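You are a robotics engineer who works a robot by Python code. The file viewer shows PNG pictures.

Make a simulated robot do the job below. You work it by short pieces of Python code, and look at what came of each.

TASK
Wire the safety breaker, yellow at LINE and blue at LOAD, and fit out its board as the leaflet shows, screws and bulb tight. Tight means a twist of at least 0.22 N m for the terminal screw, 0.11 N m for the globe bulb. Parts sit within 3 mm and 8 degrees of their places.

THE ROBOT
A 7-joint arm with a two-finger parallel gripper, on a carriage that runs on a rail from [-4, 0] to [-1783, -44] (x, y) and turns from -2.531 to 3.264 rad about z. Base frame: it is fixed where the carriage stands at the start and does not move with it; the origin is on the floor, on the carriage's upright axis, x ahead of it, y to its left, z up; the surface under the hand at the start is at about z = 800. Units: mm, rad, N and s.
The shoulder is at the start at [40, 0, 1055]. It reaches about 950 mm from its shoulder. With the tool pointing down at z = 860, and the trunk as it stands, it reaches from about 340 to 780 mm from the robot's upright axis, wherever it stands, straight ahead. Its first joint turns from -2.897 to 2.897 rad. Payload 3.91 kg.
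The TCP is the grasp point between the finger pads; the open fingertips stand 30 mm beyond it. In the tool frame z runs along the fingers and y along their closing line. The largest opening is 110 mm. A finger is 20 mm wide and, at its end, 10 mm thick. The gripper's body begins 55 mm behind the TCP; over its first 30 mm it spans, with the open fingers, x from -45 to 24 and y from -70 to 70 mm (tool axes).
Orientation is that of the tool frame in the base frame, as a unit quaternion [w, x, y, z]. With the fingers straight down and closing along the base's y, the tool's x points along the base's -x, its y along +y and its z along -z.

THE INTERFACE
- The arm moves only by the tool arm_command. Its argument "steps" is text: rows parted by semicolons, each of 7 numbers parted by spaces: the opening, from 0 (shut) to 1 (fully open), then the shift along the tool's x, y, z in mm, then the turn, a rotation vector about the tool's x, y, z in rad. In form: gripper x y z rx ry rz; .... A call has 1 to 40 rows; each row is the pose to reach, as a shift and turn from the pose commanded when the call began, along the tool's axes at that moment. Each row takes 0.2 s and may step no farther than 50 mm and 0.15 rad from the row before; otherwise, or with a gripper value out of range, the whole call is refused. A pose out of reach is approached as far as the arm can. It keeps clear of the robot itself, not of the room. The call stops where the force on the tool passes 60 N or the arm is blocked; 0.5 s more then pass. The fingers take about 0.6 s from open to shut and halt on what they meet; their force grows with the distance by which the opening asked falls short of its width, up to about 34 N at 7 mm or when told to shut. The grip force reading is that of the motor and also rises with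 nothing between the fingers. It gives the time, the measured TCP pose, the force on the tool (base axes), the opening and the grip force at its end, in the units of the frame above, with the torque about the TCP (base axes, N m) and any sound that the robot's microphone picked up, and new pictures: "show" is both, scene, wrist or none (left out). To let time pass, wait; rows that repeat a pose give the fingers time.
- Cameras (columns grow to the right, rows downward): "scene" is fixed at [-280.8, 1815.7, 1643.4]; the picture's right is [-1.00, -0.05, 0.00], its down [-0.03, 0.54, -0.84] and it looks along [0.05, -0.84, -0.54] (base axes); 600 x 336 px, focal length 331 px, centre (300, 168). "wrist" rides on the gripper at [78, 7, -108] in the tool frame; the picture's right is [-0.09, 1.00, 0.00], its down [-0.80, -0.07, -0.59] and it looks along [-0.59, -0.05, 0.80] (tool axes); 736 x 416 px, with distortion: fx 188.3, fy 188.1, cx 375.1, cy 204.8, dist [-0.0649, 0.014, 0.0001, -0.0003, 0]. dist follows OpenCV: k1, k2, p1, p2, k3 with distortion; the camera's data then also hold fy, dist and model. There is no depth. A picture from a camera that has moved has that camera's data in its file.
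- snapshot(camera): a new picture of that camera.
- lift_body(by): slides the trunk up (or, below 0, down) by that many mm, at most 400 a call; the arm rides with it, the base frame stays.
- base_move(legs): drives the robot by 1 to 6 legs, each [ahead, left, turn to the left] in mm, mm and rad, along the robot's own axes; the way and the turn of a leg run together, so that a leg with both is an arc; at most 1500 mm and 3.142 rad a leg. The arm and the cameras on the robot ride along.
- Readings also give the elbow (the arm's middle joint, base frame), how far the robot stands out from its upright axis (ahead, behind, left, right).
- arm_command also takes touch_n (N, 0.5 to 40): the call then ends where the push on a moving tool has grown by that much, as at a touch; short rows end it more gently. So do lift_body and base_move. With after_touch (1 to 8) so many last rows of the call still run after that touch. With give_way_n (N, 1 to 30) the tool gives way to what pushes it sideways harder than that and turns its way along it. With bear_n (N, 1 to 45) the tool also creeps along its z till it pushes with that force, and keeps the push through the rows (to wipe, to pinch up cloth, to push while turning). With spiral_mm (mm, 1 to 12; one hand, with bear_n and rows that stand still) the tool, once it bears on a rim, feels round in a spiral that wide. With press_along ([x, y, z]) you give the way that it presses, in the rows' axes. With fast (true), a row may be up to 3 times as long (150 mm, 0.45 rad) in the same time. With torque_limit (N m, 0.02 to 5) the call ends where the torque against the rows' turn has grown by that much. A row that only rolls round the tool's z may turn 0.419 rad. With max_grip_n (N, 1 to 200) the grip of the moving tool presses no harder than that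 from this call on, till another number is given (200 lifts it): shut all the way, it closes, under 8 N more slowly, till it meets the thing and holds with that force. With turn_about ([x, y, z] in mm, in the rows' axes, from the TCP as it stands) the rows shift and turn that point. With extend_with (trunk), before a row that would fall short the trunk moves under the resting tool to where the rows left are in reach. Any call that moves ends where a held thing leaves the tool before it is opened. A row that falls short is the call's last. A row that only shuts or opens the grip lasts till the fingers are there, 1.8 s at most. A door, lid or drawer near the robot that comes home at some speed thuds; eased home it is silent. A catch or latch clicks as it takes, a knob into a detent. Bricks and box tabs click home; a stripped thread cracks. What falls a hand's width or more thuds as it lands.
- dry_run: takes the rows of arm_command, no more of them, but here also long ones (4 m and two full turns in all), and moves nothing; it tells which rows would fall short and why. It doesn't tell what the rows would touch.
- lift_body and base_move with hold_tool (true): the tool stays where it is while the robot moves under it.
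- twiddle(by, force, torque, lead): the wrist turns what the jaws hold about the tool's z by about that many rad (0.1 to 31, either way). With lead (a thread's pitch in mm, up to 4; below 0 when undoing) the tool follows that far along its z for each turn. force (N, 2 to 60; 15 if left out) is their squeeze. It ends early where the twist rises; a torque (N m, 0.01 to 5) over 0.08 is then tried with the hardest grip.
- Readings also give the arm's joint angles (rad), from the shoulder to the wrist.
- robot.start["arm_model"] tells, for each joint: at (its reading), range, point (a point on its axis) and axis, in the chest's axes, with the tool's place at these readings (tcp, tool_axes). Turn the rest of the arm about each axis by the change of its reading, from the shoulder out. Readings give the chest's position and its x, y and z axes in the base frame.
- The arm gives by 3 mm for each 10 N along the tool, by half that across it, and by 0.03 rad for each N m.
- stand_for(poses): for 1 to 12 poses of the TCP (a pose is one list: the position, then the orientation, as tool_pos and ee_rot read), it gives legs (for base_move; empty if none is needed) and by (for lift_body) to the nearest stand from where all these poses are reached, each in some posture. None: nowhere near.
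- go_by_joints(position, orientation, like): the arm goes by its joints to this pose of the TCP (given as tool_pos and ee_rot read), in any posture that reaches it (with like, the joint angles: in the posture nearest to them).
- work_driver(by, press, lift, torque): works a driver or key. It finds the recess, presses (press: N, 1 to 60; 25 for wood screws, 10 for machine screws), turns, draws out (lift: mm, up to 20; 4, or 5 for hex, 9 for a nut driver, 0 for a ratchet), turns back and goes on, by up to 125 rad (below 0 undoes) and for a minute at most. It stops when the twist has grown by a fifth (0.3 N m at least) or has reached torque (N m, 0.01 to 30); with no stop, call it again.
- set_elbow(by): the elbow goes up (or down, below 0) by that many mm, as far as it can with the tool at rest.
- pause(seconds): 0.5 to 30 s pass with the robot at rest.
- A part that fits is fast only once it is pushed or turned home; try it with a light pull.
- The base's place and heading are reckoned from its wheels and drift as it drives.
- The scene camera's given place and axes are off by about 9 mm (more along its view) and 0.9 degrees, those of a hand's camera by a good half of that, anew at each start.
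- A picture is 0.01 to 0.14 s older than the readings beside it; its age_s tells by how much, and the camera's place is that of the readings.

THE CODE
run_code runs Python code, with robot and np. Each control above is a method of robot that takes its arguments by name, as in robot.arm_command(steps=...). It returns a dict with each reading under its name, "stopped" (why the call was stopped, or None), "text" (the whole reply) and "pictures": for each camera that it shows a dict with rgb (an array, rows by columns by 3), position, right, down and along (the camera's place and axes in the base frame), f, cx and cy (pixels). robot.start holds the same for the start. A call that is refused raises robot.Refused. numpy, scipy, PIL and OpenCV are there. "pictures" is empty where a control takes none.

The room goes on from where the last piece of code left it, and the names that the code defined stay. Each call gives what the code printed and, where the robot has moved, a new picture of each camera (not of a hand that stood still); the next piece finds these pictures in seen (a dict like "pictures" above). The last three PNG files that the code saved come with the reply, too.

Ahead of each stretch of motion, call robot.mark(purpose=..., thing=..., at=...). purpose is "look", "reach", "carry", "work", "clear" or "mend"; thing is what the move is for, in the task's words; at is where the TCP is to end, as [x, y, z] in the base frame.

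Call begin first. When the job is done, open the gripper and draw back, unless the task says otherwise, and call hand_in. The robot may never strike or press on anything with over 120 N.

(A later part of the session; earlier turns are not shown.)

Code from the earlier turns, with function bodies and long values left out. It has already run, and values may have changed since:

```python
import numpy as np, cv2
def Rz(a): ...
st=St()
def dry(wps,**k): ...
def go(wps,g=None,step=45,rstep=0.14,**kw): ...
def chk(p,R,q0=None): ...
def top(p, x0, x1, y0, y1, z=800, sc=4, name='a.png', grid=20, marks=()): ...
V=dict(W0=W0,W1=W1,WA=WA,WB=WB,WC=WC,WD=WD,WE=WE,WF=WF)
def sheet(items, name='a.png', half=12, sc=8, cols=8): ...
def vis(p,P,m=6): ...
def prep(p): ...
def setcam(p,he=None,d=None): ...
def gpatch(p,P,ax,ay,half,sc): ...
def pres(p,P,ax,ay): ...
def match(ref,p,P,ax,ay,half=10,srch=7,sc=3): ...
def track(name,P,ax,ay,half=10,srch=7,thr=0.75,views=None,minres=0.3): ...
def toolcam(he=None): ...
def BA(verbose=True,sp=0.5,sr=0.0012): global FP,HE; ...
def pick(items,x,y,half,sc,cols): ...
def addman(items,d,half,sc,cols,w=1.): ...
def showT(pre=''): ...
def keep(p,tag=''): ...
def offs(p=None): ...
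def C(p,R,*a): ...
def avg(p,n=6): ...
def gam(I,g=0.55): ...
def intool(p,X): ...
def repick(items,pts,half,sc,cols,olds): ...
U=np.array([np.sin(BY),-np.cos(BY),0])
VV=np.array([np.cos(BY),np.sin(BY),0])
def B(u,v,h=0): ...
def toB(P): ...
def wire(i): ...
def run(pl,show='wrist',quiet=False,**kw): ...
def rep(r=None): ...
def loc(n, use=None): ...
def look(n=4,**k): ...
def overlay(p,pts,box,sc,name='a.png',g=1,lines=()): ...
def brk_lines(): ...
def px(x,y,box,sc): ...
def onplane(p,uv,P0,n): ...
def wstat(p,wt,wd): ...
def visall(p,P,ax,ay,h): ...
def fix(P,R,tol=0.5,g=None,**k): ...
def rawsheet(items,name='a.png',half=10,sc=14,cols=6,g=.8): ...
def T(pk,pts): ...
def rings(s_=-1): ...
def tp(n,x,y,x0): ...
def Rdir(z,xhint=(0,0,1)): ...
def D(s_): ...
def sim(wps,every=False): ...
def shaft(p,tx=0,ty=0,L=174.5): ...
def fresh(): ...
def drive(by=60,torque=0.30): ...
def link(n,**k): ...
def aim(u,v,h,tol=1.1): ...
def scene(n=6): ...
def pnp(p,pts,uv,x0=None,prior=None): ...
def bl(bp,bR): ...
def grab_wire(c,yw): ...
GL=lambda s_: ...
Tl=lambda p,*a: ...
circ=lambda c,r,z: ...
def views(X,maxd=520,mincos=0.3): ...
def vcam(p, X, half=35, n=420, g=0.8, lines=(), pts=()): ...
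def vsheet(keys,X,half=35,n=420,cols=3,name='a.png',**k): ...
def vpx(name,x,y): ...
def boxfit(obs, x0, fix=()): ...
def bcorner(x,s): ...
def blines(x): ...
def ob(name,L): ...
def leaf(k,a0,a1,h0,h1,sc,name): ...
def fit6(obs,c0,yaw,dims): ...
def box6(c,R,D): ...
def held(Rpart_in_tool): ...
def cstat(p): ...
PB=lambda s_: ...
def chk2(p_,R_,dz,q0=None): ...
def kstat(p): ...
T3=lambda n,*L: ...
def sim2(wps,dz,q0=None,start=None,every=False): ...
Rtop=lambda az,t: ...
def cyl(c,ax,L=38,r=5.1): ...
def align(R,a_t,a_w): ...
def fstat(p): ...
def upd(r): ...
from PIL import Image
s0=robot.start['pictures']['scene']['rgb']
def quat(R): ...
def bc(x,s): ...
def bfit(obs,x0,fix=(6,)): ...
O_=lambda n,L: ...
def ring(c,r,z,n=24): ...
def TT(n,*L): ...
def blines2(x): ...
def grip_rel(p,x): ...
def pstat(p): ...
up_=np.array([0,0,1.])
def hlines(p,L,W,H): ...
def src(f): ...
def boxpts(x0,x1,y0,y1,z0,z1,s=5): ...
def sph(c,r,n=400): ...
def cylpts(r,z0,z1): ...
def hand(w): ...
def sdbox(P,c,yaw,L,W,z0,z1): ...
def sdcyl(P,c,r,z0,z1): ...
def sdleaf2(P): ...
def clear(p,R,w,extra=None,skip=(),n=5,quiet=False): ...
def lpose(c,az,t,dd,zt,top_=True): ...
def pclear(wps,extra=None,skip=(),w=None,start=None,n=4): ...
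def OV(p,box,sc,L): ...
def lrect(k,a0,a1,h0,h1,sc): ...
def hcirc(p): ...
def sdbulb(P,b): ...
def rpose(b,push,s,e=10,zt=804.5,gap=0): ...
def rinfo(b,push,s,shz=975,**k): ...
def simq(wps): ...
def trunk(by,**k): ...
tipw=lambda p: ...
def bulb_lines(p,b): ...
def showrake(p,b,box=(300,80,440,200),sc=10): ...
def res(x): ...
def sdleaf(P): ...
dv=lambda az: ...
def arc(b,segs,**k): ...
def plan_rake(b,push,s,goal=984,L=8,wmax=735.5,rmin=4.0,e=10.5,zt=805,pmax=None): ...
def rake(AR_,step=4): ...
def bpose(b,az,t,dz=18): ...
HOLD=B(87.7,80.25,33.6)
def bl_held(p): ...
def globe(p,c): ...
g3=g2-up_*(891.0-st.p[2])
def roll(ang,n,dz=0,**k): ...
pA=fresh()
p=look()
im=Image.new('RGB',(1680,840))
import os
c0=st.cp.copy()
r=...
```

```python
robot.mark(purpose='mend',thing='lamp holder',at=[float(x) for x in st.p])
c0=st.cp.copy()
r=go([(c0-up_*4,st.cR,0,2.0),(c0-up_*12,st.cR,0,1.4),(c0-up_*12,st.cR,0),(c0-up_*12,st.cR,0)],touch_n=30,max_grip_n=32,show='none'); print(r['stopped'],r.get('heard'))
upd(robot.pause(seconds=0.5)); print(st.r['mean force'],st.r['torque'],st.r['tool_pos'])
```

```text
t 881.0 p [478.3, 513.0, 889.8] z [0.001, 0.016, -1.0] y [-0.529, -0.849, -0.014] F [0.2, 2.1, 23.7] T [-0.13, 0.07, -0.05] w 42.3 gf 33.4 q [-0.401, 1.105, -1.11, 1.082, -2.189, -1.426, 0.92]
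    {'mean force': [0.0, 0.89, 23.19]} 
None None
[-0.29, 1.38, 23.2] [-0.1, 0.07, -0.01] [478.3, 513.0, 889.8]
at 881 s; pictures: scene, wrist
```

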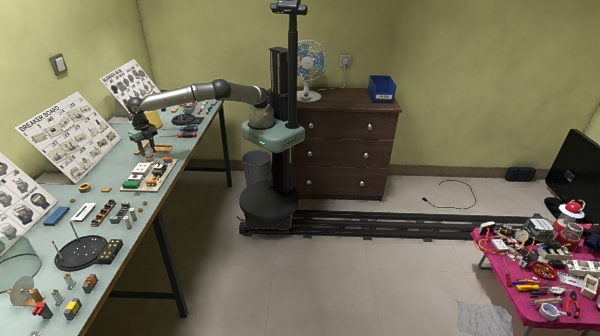

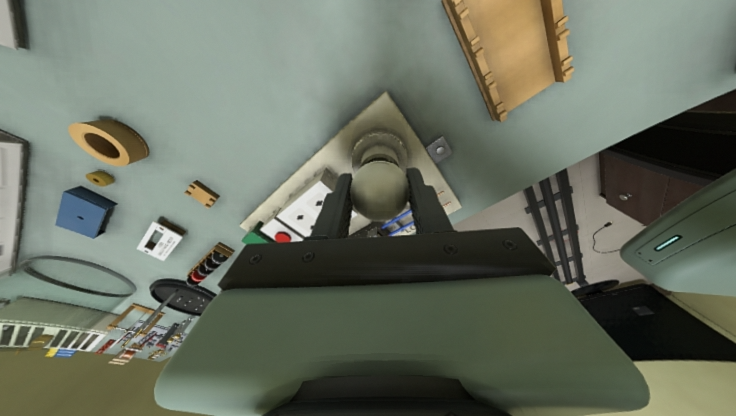

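```python
def tq(n=3):
    T_=[st.r['torque']]
    for i in range(n-1):
        upd(robot.pause(seconds=0.5)); T_.append(st.r['torque'])
    T_=np.array(T_); return T_[:,2].mean(),T_[:,2]
robot.mark(purpose='work',thing='globe bulb',at=[float(x) for x in st.p])
tot=0
for i in range(6):
    r=go([(st.cp,st.cR@Rz(0.03),0)],show='none',quiet=True); tot+=0.03
    m,all_=tq(3)
    print('turned %.2f q7 %.3f Tz %.3f'%(tot,st.q[6],m),all_,st.r['mean force'],r['stopped'])
    if m>0.125: break
```

```text
turned 0.03 q7 0.939 Tz 0.120 [0.13 0.11 0.12] [-0.42, 1.19, 22.72] None
turned 0.06 q7 0.969 Tz 0.153 [0.16 0.17 0.13] [-1.33, 0.6, 22.43] None
at 884 s; pictures: scene, wrist
```

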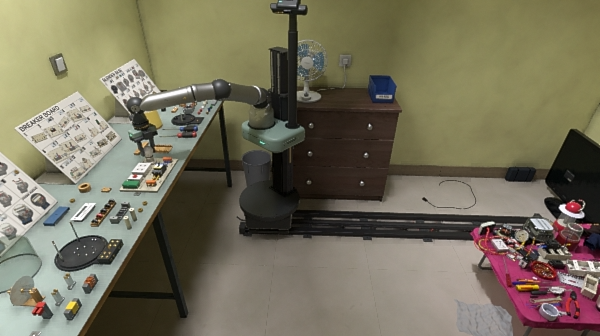

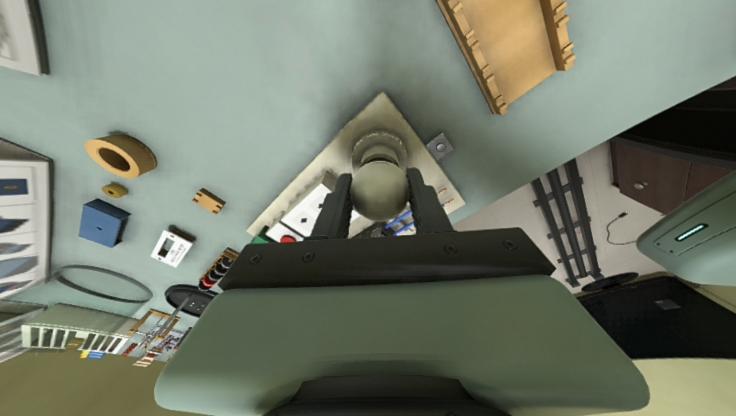

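```python
robot.mark(purpose='mend',thing='lamp holder',at=[float(x) for x in st.p+up_*2])
r=go([(st.cp+np.array([-0.1,0.1,0]),st.cR@Rz(-0.008),0),(st.cp+np.array([-0.1,0.1,11.7]),st.cR@Rz(-0.008),0,3),(st.cp+np.array([-0.1,0.1,11.7]),st.cR@Rz(-0.008),0)],show='none')
m,all_=tq(2); print(st.r['mean force'],all_,st.p)
z00=st.p[2]
for i in range(3):
    r=go([(st.cp+up_*1.8,st.cR,0,1.0),(st.cp+up_*1.8,st.cR,0),(st.cp+up_*1.8,st.cR,0)],show='none',quiet=True)
    print('up',i,r['tool_pos'],r.get('mean force'),r['torque'],r['stopped'])
    if r['tool_pos'][2]>z00+2.5 or r['mean force'][2]<-8.5: break
p=fresh()
overlay(p,[],(320,115,440,235),8,'a.png',g=0.6,lines=[circ(HOLD,17.6,HOLD[2]),circ(HOLD,28,821.2),circ(HOLD,28,811.65)])
```

```text
t 885.5 p [478.4, 513.1, 889.7] z [0.001, 0.016, -1.0] y [-0.574, -0.819, -0.014] F [0.8, 0.4, 1.4] T [-0.03, -0.04, 0.01] w 42.3 gf 32.8 q [-0.405, 1.103, -1.117, 1.089, -2.182, -1.426, 0.967]
[0.11, 0.24, 1.74] [ 0.01 -0.02] [478.4 513.1 889.7]
up 0 [478.6, 513.2, 889.7] [-2.56, -1.16, 0.13] [-0.01, 0.01, 0.01] None
up 1 [478.5, 513.2, 889.8] [-0.51, -0.91, -5.73] [-0.01, 0.0, -0.01] None
up 2 [479.0, 513.9, 892.0] [-0.74, -1.23, -8.41] [-0.06, 0.06, -0.01] None
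loc V204 1 d [ 0.134  0.402 -0.001  0.171 -0.06   0.137] med 0.1 ep [479.2   514.284 892.133]
est [479.2   514.284 892.133] offset [-1.     0.916  3.967] [ 1.807 -2.382  1.076]
at 889 s; pictures: scene, wrist, a.png
```

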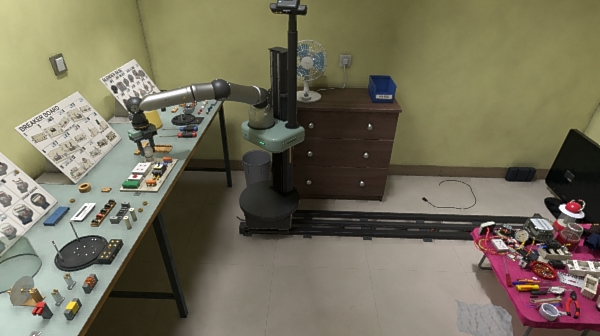

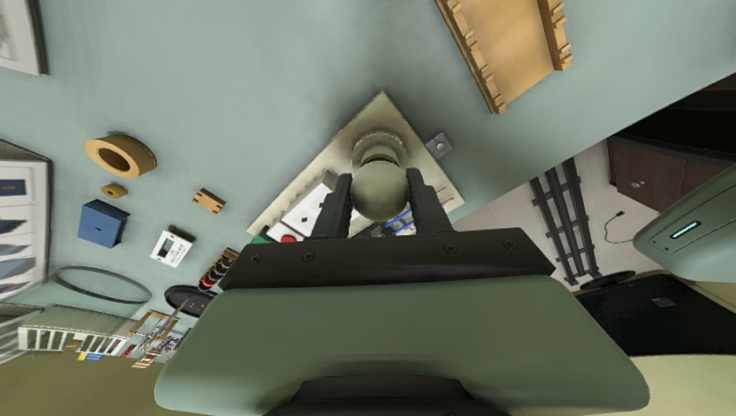

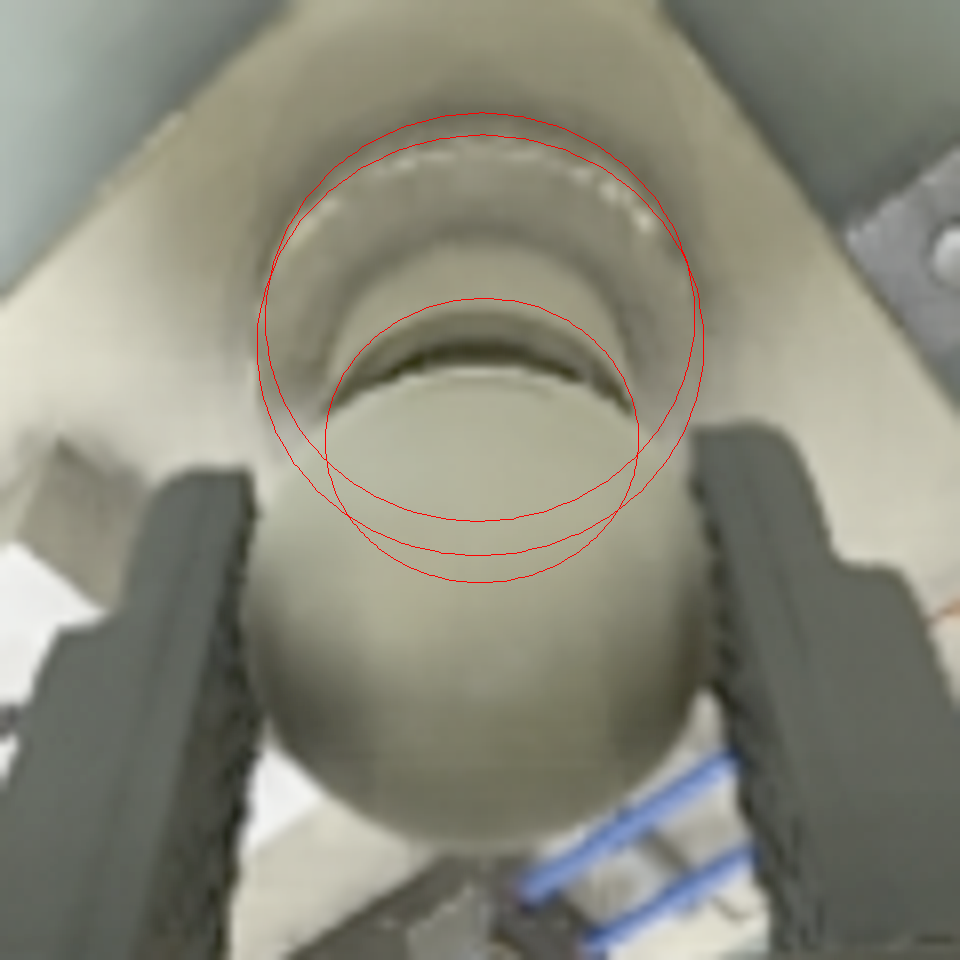

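```python
import cv2
prev=seen['wrist']['rgb']
print(seen['wrist']['position'],p['position'])
A_=V['V203']; print(list(V)[-4:])
def sh(a_,b_,box):
    f=lambda I: cv2.cvtColor(I[box[1]:box[3],box[0]:box[2]],cv2.COLOR_RGB2GRAY).astype('f4')
    M=np.eye(2,3,dtype='f4'); cc,M=cv2.findTransformECC(f(a_),f(b_),M,cv2.MOTION_TRANSLATION); return M[:,2].round(2),round(cc,3)
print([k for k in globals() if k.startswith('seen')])
```

```text
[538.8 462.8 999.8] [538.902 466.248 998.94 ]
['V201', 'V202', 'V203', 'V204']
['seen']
at 889 s; pictures: none, as the robot has not moved
```

```python
pA=p
r=go([(st.cp,st.cR@Rz(0.05),0),(st.cp,st.cR@Rz(0.10),0),(st.cp,st.cR@Rz(0.15),0)],torque_limit=0.12,show='none')
m,all_=tq(4); print(st.r['mean force'],m,all_,st.p,r['stopped'])
```

```text
t 889.6 p [479.6, 514.8, 893.8] z [0.004, 0.011, -1.0] y [-0.683, -0.73, -0.011] F [1.4, 0.2, -5.2] T [0.01, -0.09, 0.04] w 42.3 gf 33.0 q [-0.41, 1.112, -1.138, 1.079, -2.173, -1.443, 1.112]
[1.89, 0.02, -4.87] 0.0125 [ 0.04 -0.01 -0.02  0.04] [479.5 514.9 893.8] None
at 891 s; pictures: scene, wrist
```

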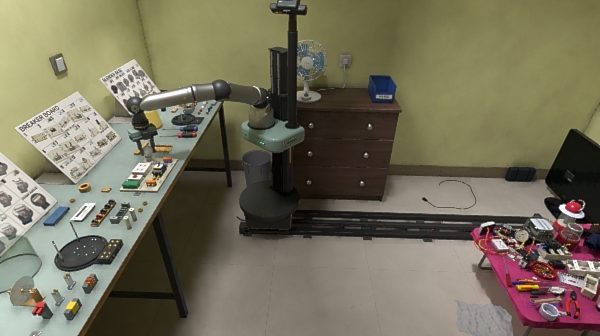

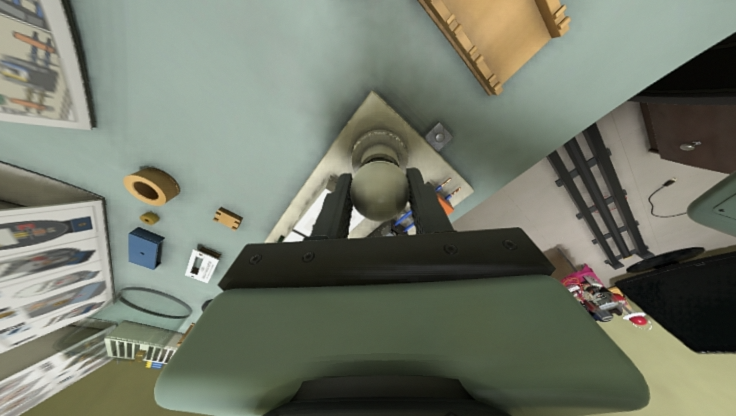

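```python
p=fresh()
bd=[[B(131,131,0)-VV*60,B(131,131,0),B(131,131,0)-U*60]]
overlay(p,[],(310,80,450,235),8,'a.png',g=0.6,lines=[circ(HOLD,17.6,HOLD[2]),circ(HOLD,28,821.2),circ(HOLD,28,811.65)]+bd)
overlay(V['V203'],[],(310,80,450,235),8,'b.png',g=0.6,lines=[circ(HOLD,17.6,HOLD[2]),circ(HOLD,28,821.2),circ(HOLD,28,811.65)]+bd)
im=Image.new('RGB',(2240,1240)); im.paste(Image.open('b.png'),(0,0)); im.paste(Image.open('a.png'),(1120,0)); im.resize((1680,930),Image.LANCZOS).save('c.png'); os.remove('a.png'); os.remove('b.png')
```

```text
loc V205 1 d [-1.188 -0.127  0.    -0.058  0.375 -0.239] med 0.21 ep [478.338 514.271 893.535]
est [478.338 514.271 893.535] offset [-0.138  0.929  2.565] [ 2.972  2.928 -7.235]
at 891 s; pictures: c.png
```

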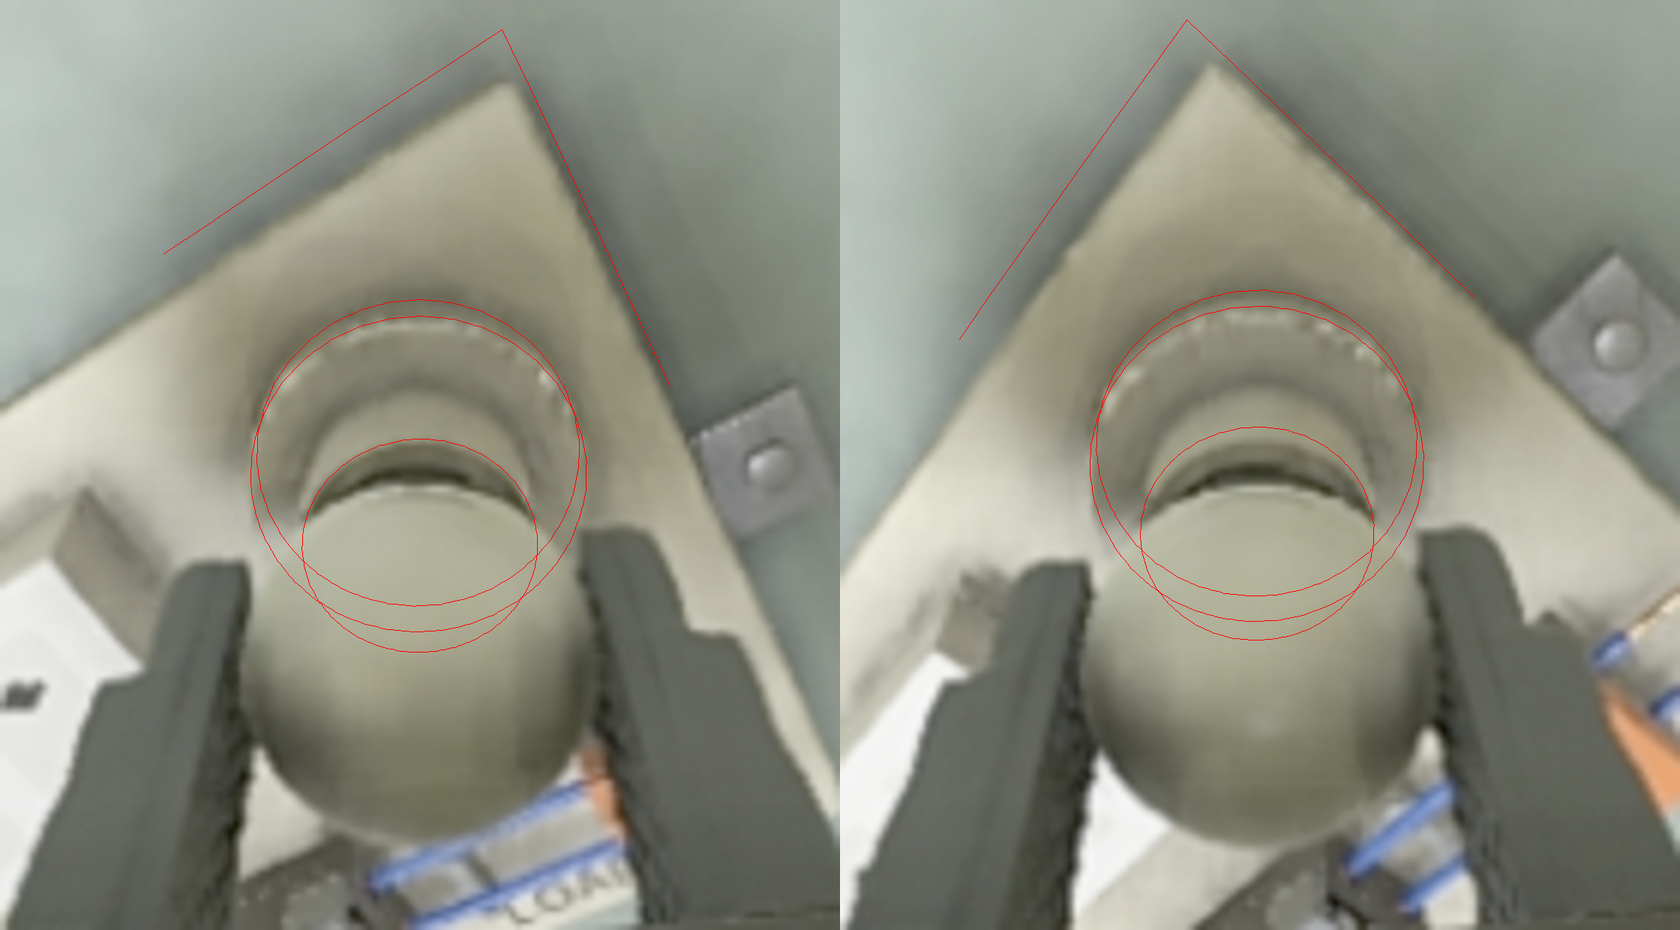

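```python
robot.mark(purpose='mend',thing='lamp holder',at=[float(x) for x in st.p-up_*3.5])
c0=st.cp+np.array([0.2,0,0])
print(st.cp,st.p)
r=go([(c0-up_*4,st.cR,0,2.0),(c0-up_*16.5,st.cR,0,1.5),(c0-up_*16.5,st.cR,0),(c0-up_*16.5,st.cR,0)],touch_n=32,show='wrist'); print(r['stopped'],r.get('heard'),r.get('mean force'))
```

```text
[478.2 515.2 896.1] [479.5 514.9 893.8]
t 894.0 p [478.8, 513.3, 890.7] z [0.003, 0.012, -1.0] y [-0.691, -0.723, -0.01] F [-2.6, -1.8, 20.3] T [-0.06, 0.06, 0.0] w 42.3 gf 32.9 q [-0.407, 1.117, -1.136, 1.08, -2.166, -1.436, 1.115]
    {'mean force': [-1.44, -1.99, 21.12]} 
None None [-1.44, -1.99, 21.12]
at 894 s; pictures: scene, wrist
```

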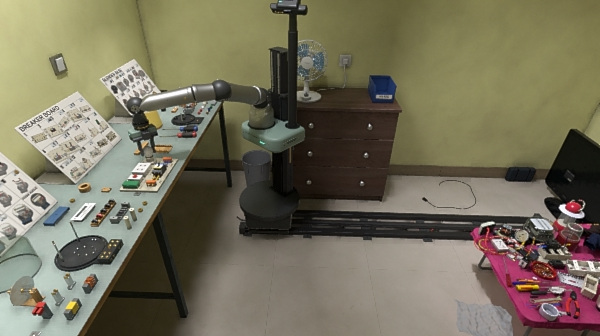

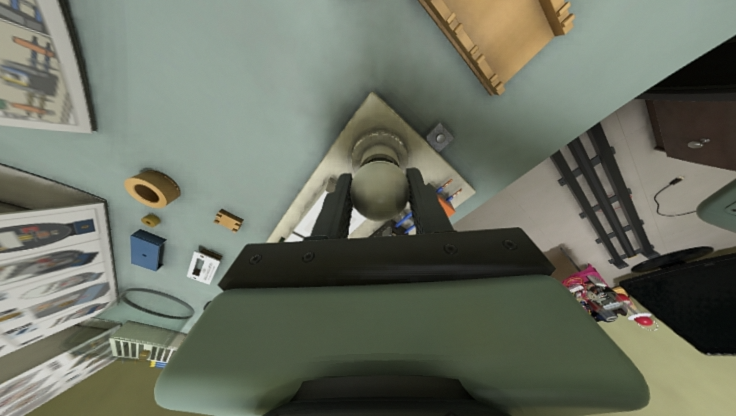

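```python
robot.mark(purpose='mend',thing='lamp holder',at=[float(x) for x in st.p+up_*8])
c0=st.cp+np.array([-0.2,-0.25,0]); print(c0)
zt_=890.3
r=go([(np.r_[c0[:2],zt_],st.cR,0,4),(np.r_[c0[:2],zt_+9.5],st.cR,0,1.5),(np.r_[c0[:2],zt_+9.5],st.cR,0),(np.r_[c0[:2],zt_+9.5],st.cR,0)],show='wrist'); print(r['stopped'],r.get('heard'),r.get('mean force'))
```

```text
[478.2  514.95 879.6 ]
HEARD pop at 897.1
t 897.1 p [478.7, 514.9, 898.2] z [-0.001, 0.009, -1.0] y [-0.691, -0.723, -0.006] F [1.2, 0.3, 0.9] T [0.03, 0.01, 0.01] w 42.3 gf 32.9 q [-0.405, 1.108, -1.14, 1.068, -2.173, -1.454, 1.122]
    {'mean force': [0.04, -0.37, -0.42], 'heard': 'pop'} 
None pop [0.04, -0.37, -0.42]
at 897 s; pictures: scene, wrist
```

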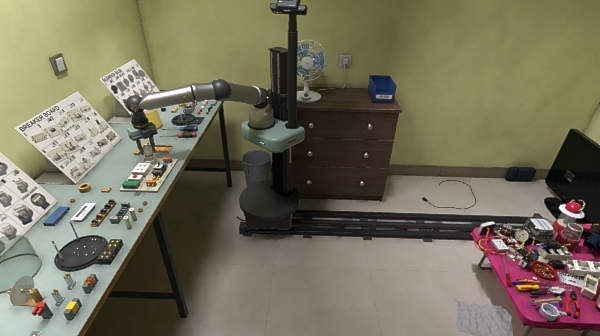

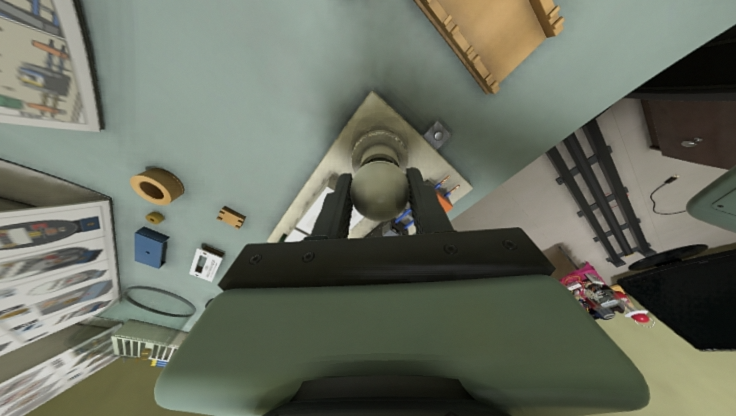

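```python
robot.mark(purpose='mend',thing='lamp holder',at=[float(x) for x in st.p-up_*8])
c0=st.cp+np.array([0.1,-0.2,0])
r=go([(c0-up_*7.5,st.cR,0,1.3)],touch_n=7,show='wrist'); print(r['stopped'],r.get('heard'))
print(st.cp)
```

```text
t 898.8 p [478.6, 513.1, 896.1] z [0.0, 0.017, -1.0] y [-0.689, -0.725, -0.013] F [-0.3, 0.6, 1.2] T [0.0, -0.01, -0.02] w 42.3 gf 32.8 q [-0.408, 1.105, -1.138, 1.084, -2.168, -1.442, 1.115]
    {'stopped in row 6': "the force on the tool changed by as much as was asked; the commanded pose now lies on the row's line, as far along as the tool got"} 
stopped in row 6: the force on the tool changed by as much as was asked; the commanded pose now lies on the row's line, as far along as the tool got None
[478.25  514.85  896.049]
at 899 s; pictures: scene, wrist
```

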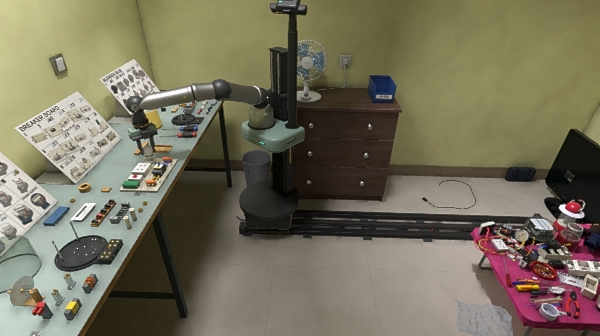

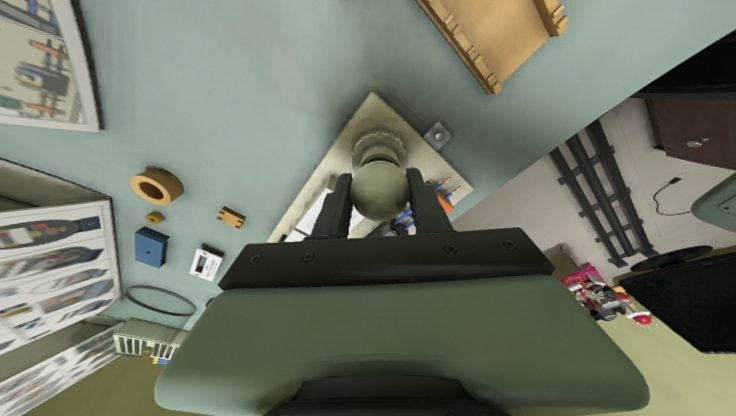

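```python
c0=st.cp.copy()
r=go([(c0-up_*3,st.cR,0,3.0),(c0-up_*15,st.cR,0,1.4),(c0-up_*15,st.cR,0),(c0-up_*15,st.cR,0)],touch_n=30,show='wrist'); print(r['stopped'],r.get('heard'),r.get('mean force'))
```

```text
HEARD snap at 901.3
t 901.3 p [479.2, 514.3, 890.5] z [0.0, 0.017, -1.0] y [-0.689, -0.725, -0.013] F [-0.8, 3.4, 17.5] T [0.07, 0.0, -0.01] w 42.3 gf 33.0 q [-0.408, 1.114, -1.134, 1.086, -2.164, -1.433, 1.114]
    {'mean force': [-0.78, 2.52, 17.34], 'heard': 'snap'} 
None snap [-0.78, 2.52, 17.34]
at 901 s; pictures: scene, wrist
```

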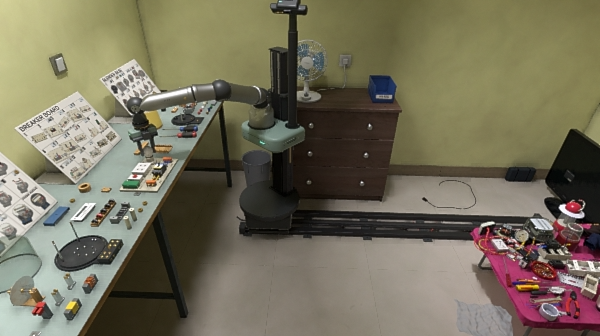

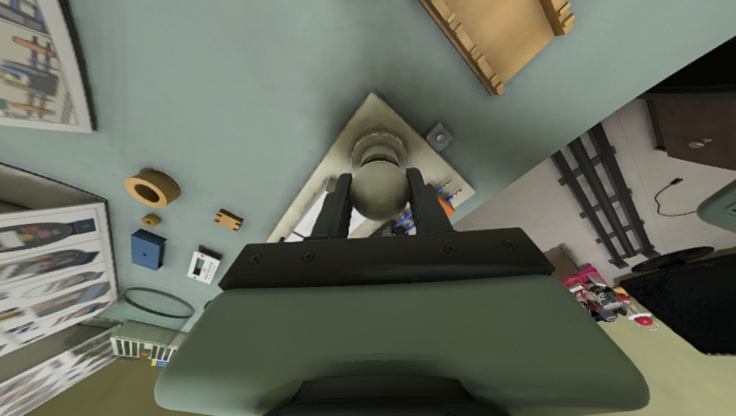

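```python
robot.mark(purpose='work',thing='globe bulb',at=[float(x) for x in st.p])
tot=0
for stp in (0.035,0.02,0.02):
    r=go([(st.cp+np.array([-0.05,0.15,0]),st.cR@Rz(stp),0)],show='none',quiet=True); tot+=stp
    m,all_=tq(4)
    print('turned %.3f q7 %.3f Tz %.3f'%(tot,st.q[6],m),all_,st.r['mean force'],r['stopped'])
    if m>0.135: break
```

```text
turned 0.035 q7 1.140 Tz 0.117 [0.16 0.12 0.09 0.1 ] [1.76, 3.43, 17.34] None
turned 0.055 q7 1.155 Tz 0.163 [0.19 0.15 0.16 0.15] [-0.94, 0.07, 18.91] None
at 905 s; pictures: scene, wrist
```

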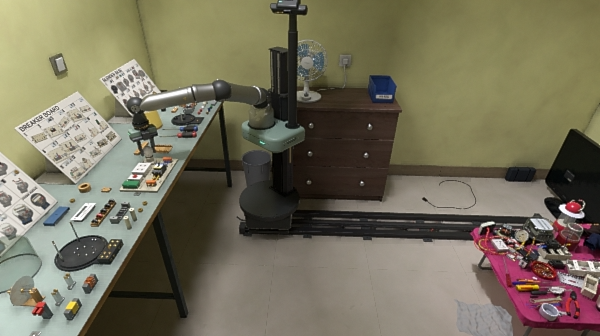

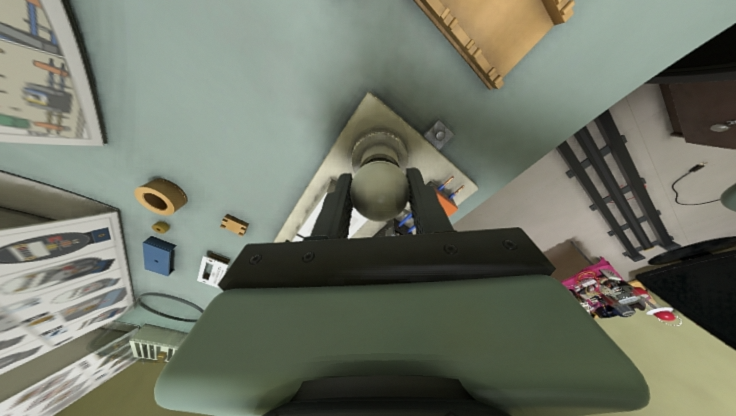

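```python
pE=np.array([462,478,1040.])
robot.mark(purpose='clear',thing='globe bulb',at=[float(x) for x in pE])
c0=st.cp.copy(); Rr=st.cR@Rz(-0.006); print(c0)
c1=np.r_[c0[:2],889.0]
W=[(c1,Rr,0,4),(c1,Rr,0.62),(c1+up_*55,Rr,0.62,20),(pE,Rr,0.8,35)]
dry(W)
r=go(W); print(r['stopped'],r.get('heard'))
p=look()
Image.fromarray(p['rgb']).resize((1472,832),Image.LANCZOS).save('w.png')
```

```text
[478.15  515.15  881.049]
every row is in reach
t 907.7 p [463.2, 478.9, 1040.0] z [0.002, 0.01, -1.0] y [-0.718, -0.696, -0.008] F [0.4, -0.1, 0.1] T [0.01, 0.01, 0.01] w 87.9 gf 0.1 q [-0.421, 0.923, -1.237, 1.018, -2.274, -1.66, 1.175]
None None
loc V206 27 d [-0.635  0.386  0.398  0.754  1.01  -0.222] med 0.15 ep [ 462.268  478.362 1040.439]
est [ 462.268  478.362 1040.439] offset [-0.268 -0.362 -0.439] [ 2.886  3.805 -5.577]
at 908 s; pictures: scene, wrist, w.png
```

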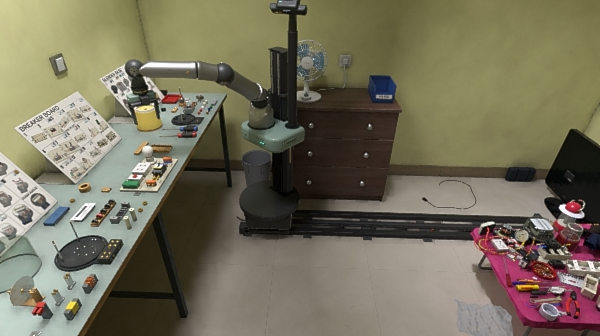

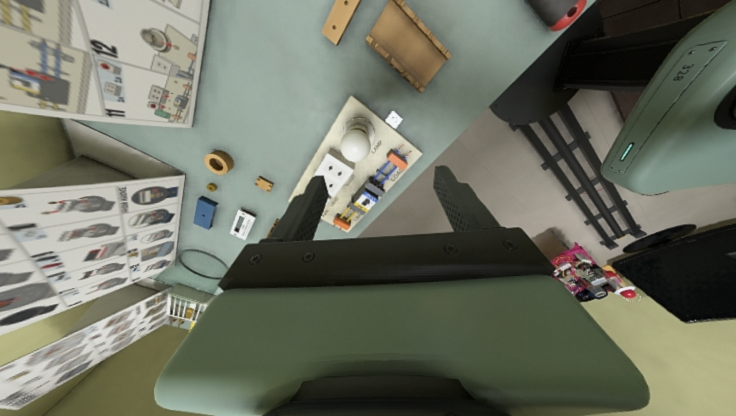

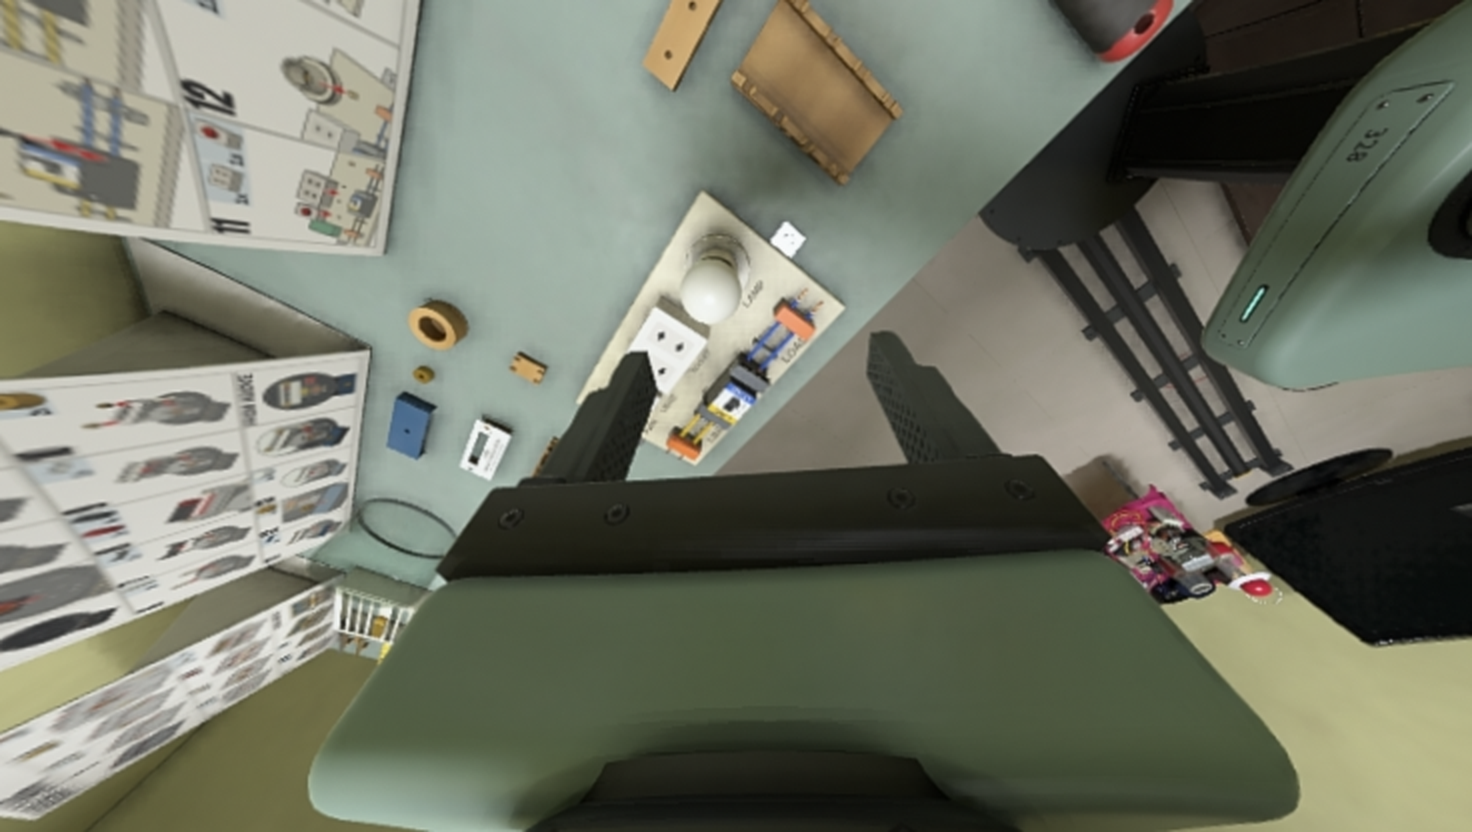

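```python
def R4(u,v,L,W_,h): return [B(u+a*L/2,v+b*W_/2,h) for a,b in [(-1,-1),(1,-1),(1,1),(-1,1),(-1,-1)]]
LN=[R4(-108,80,29.4,62,21.2),R4(-66.2,80,31.6,51.4,21.4),R4(-0.3,80,74.3,54.4,27.8),circ(HOLD,28,821.2)]
vsheet(['V206','V201','V199'],B(-10,45,15),half=135,n=600,cols=3,name='a.png',lines=LN+[globe(V['V206'],g3)])
s1=scene() if callable(scene) else None
s1=s1['rgb'] if isinstance(s1,dict) else s1
a_=Image.fromarray(s0[85:260,20:240]).resize((880,700),Image.BICUBIC); b_=Image.fromarray(np.asarray(s1,dtype='uint8')[85:260,20:240]).resize((880,700),Image.BICUBIC)
im=Image.new('RGB',(1760,700)); im.paste(a_,(0,0)); im.paste(b_,(880,0)); im.save('b.png')
print([v for v in views(B(-108,80,8),230) if int(v[0][1:] if v[0][1:].isdigit() else 0)>140])
vsheet(['V146','V147','V148'],B(-108,80,8),half=38,n=560,cols=3,name='c.png',g=0.8)
```

```text
[('V143', 161, 156, -176, 36), ('V148', 182, 168, -169, 45), ('V160', 195, 155, -142, 26), ('V161', 193, 154, -143, 24), ('V162', 193, 154, -143, 24), ('V163', 191, 153, -143, 23), ('V164', 191, 153, -143, 23), ('V168', 213, 167, -46, 44), ('V169', 205, 156, -46, 42), ('V170', 204, 156, -24, 46), ('V171', 204, 156, -24, 46), ('V172', 180, 170, -84, 71), ('V173', 171, 160, -85, 70)]
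at 908 s; pictures: a.png, b.png, c.png
```

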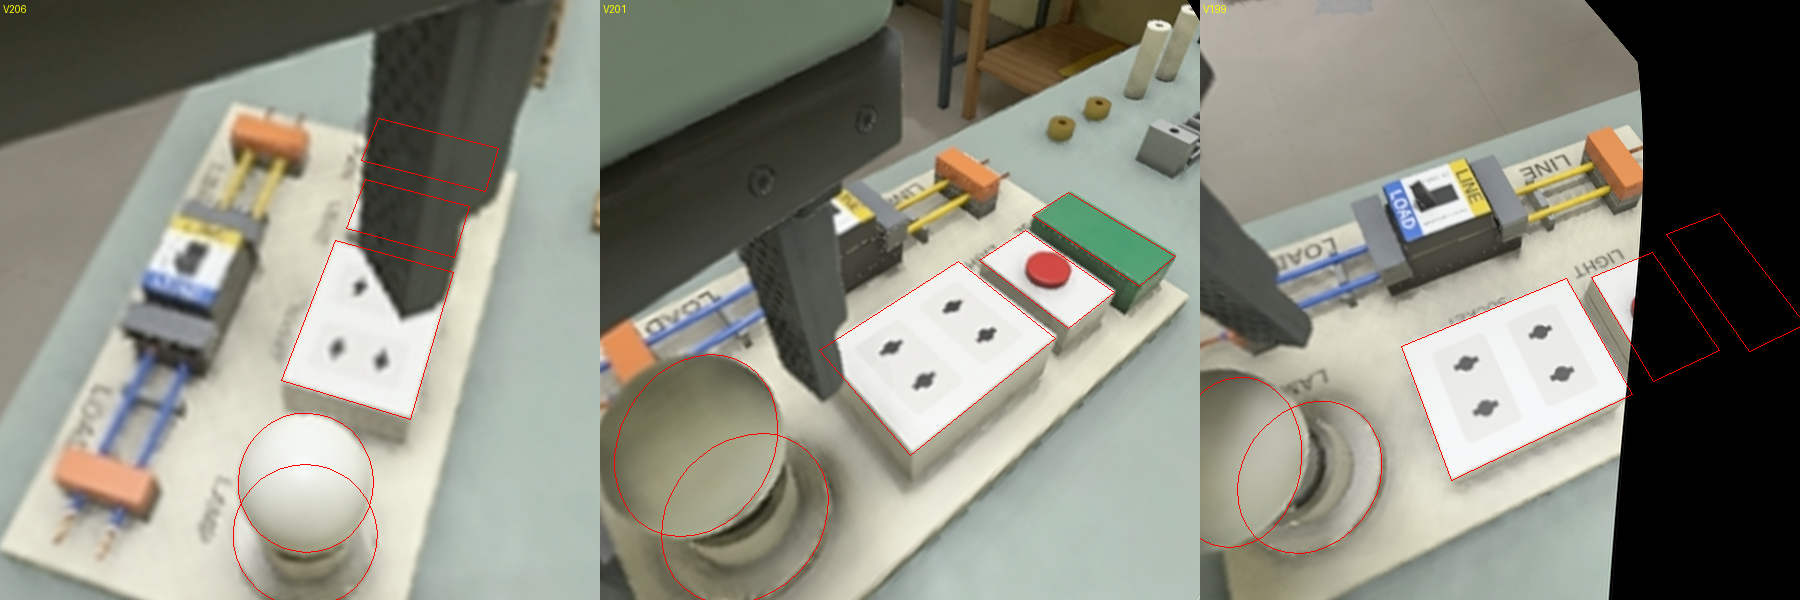

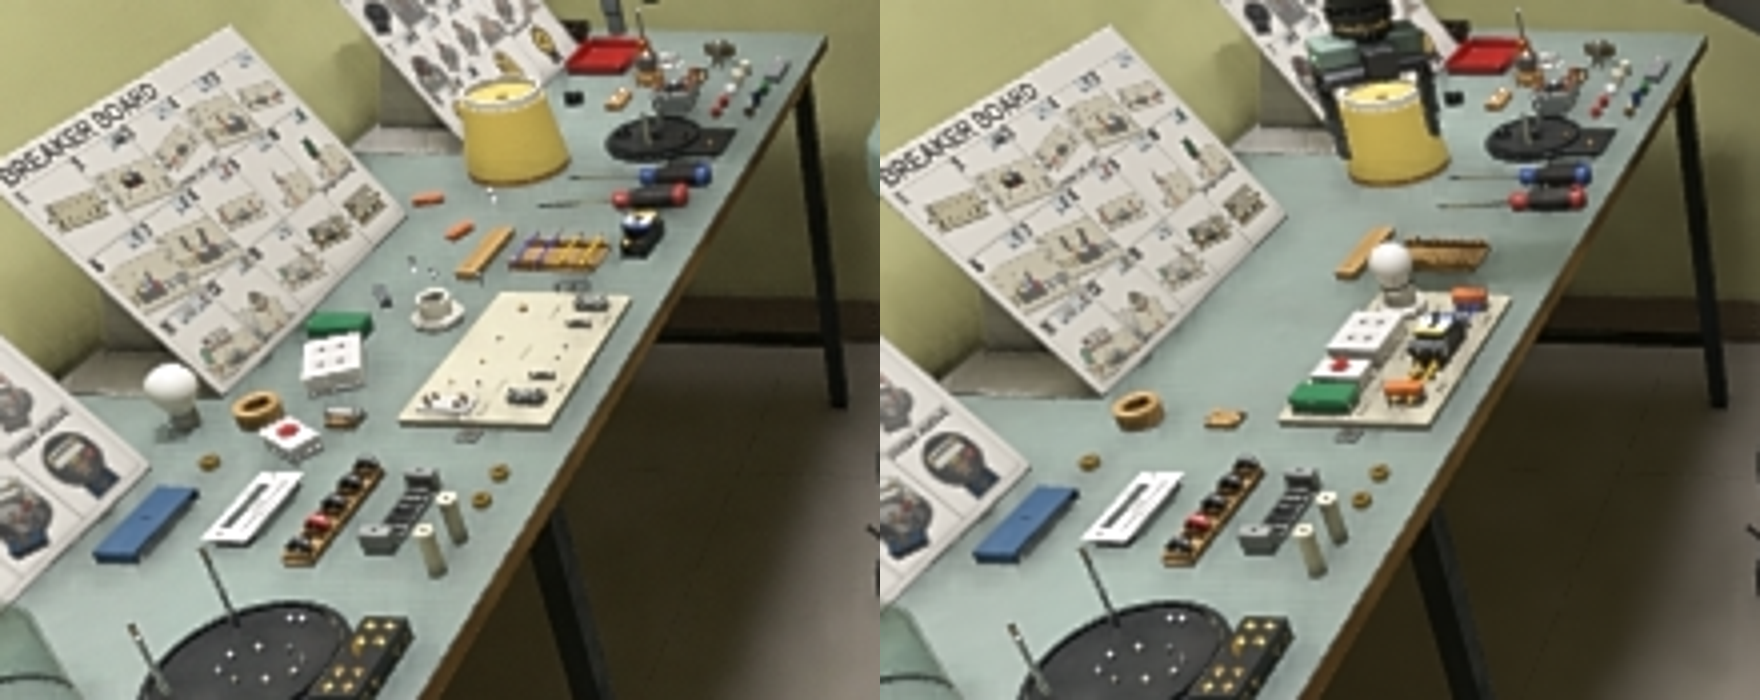

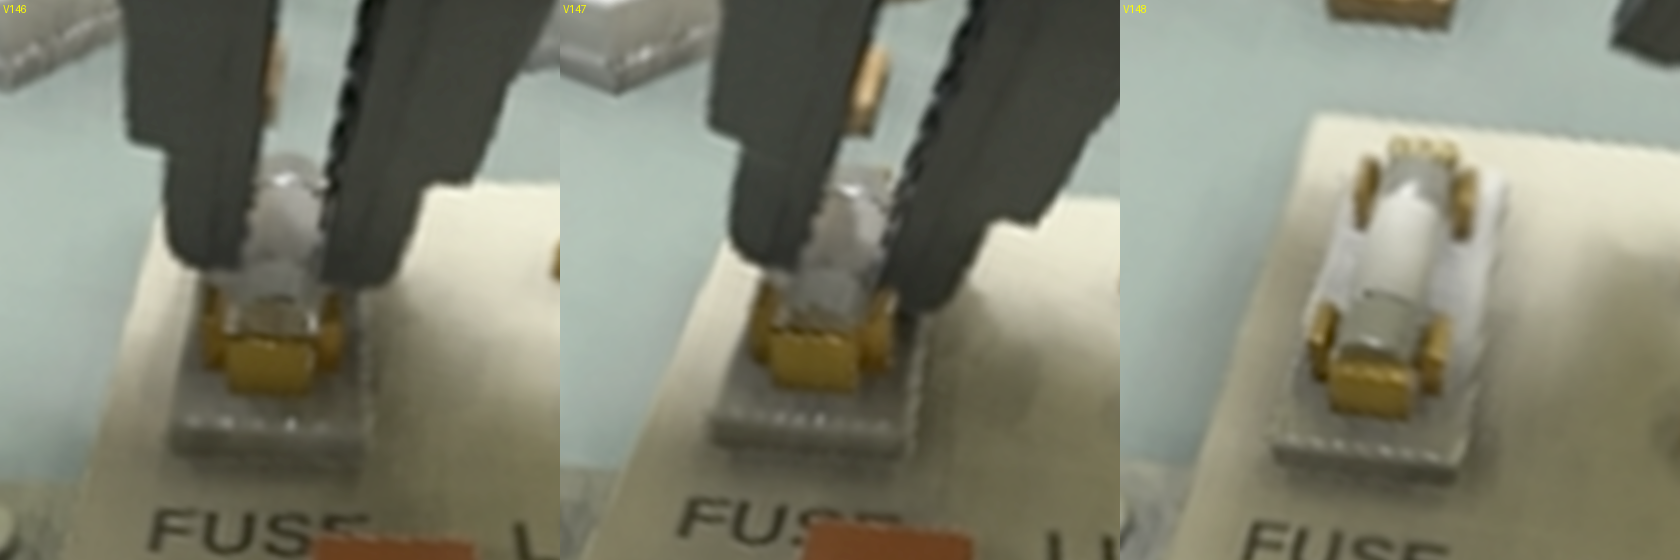

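Request:
hand_in()

```text
Handed in.
```

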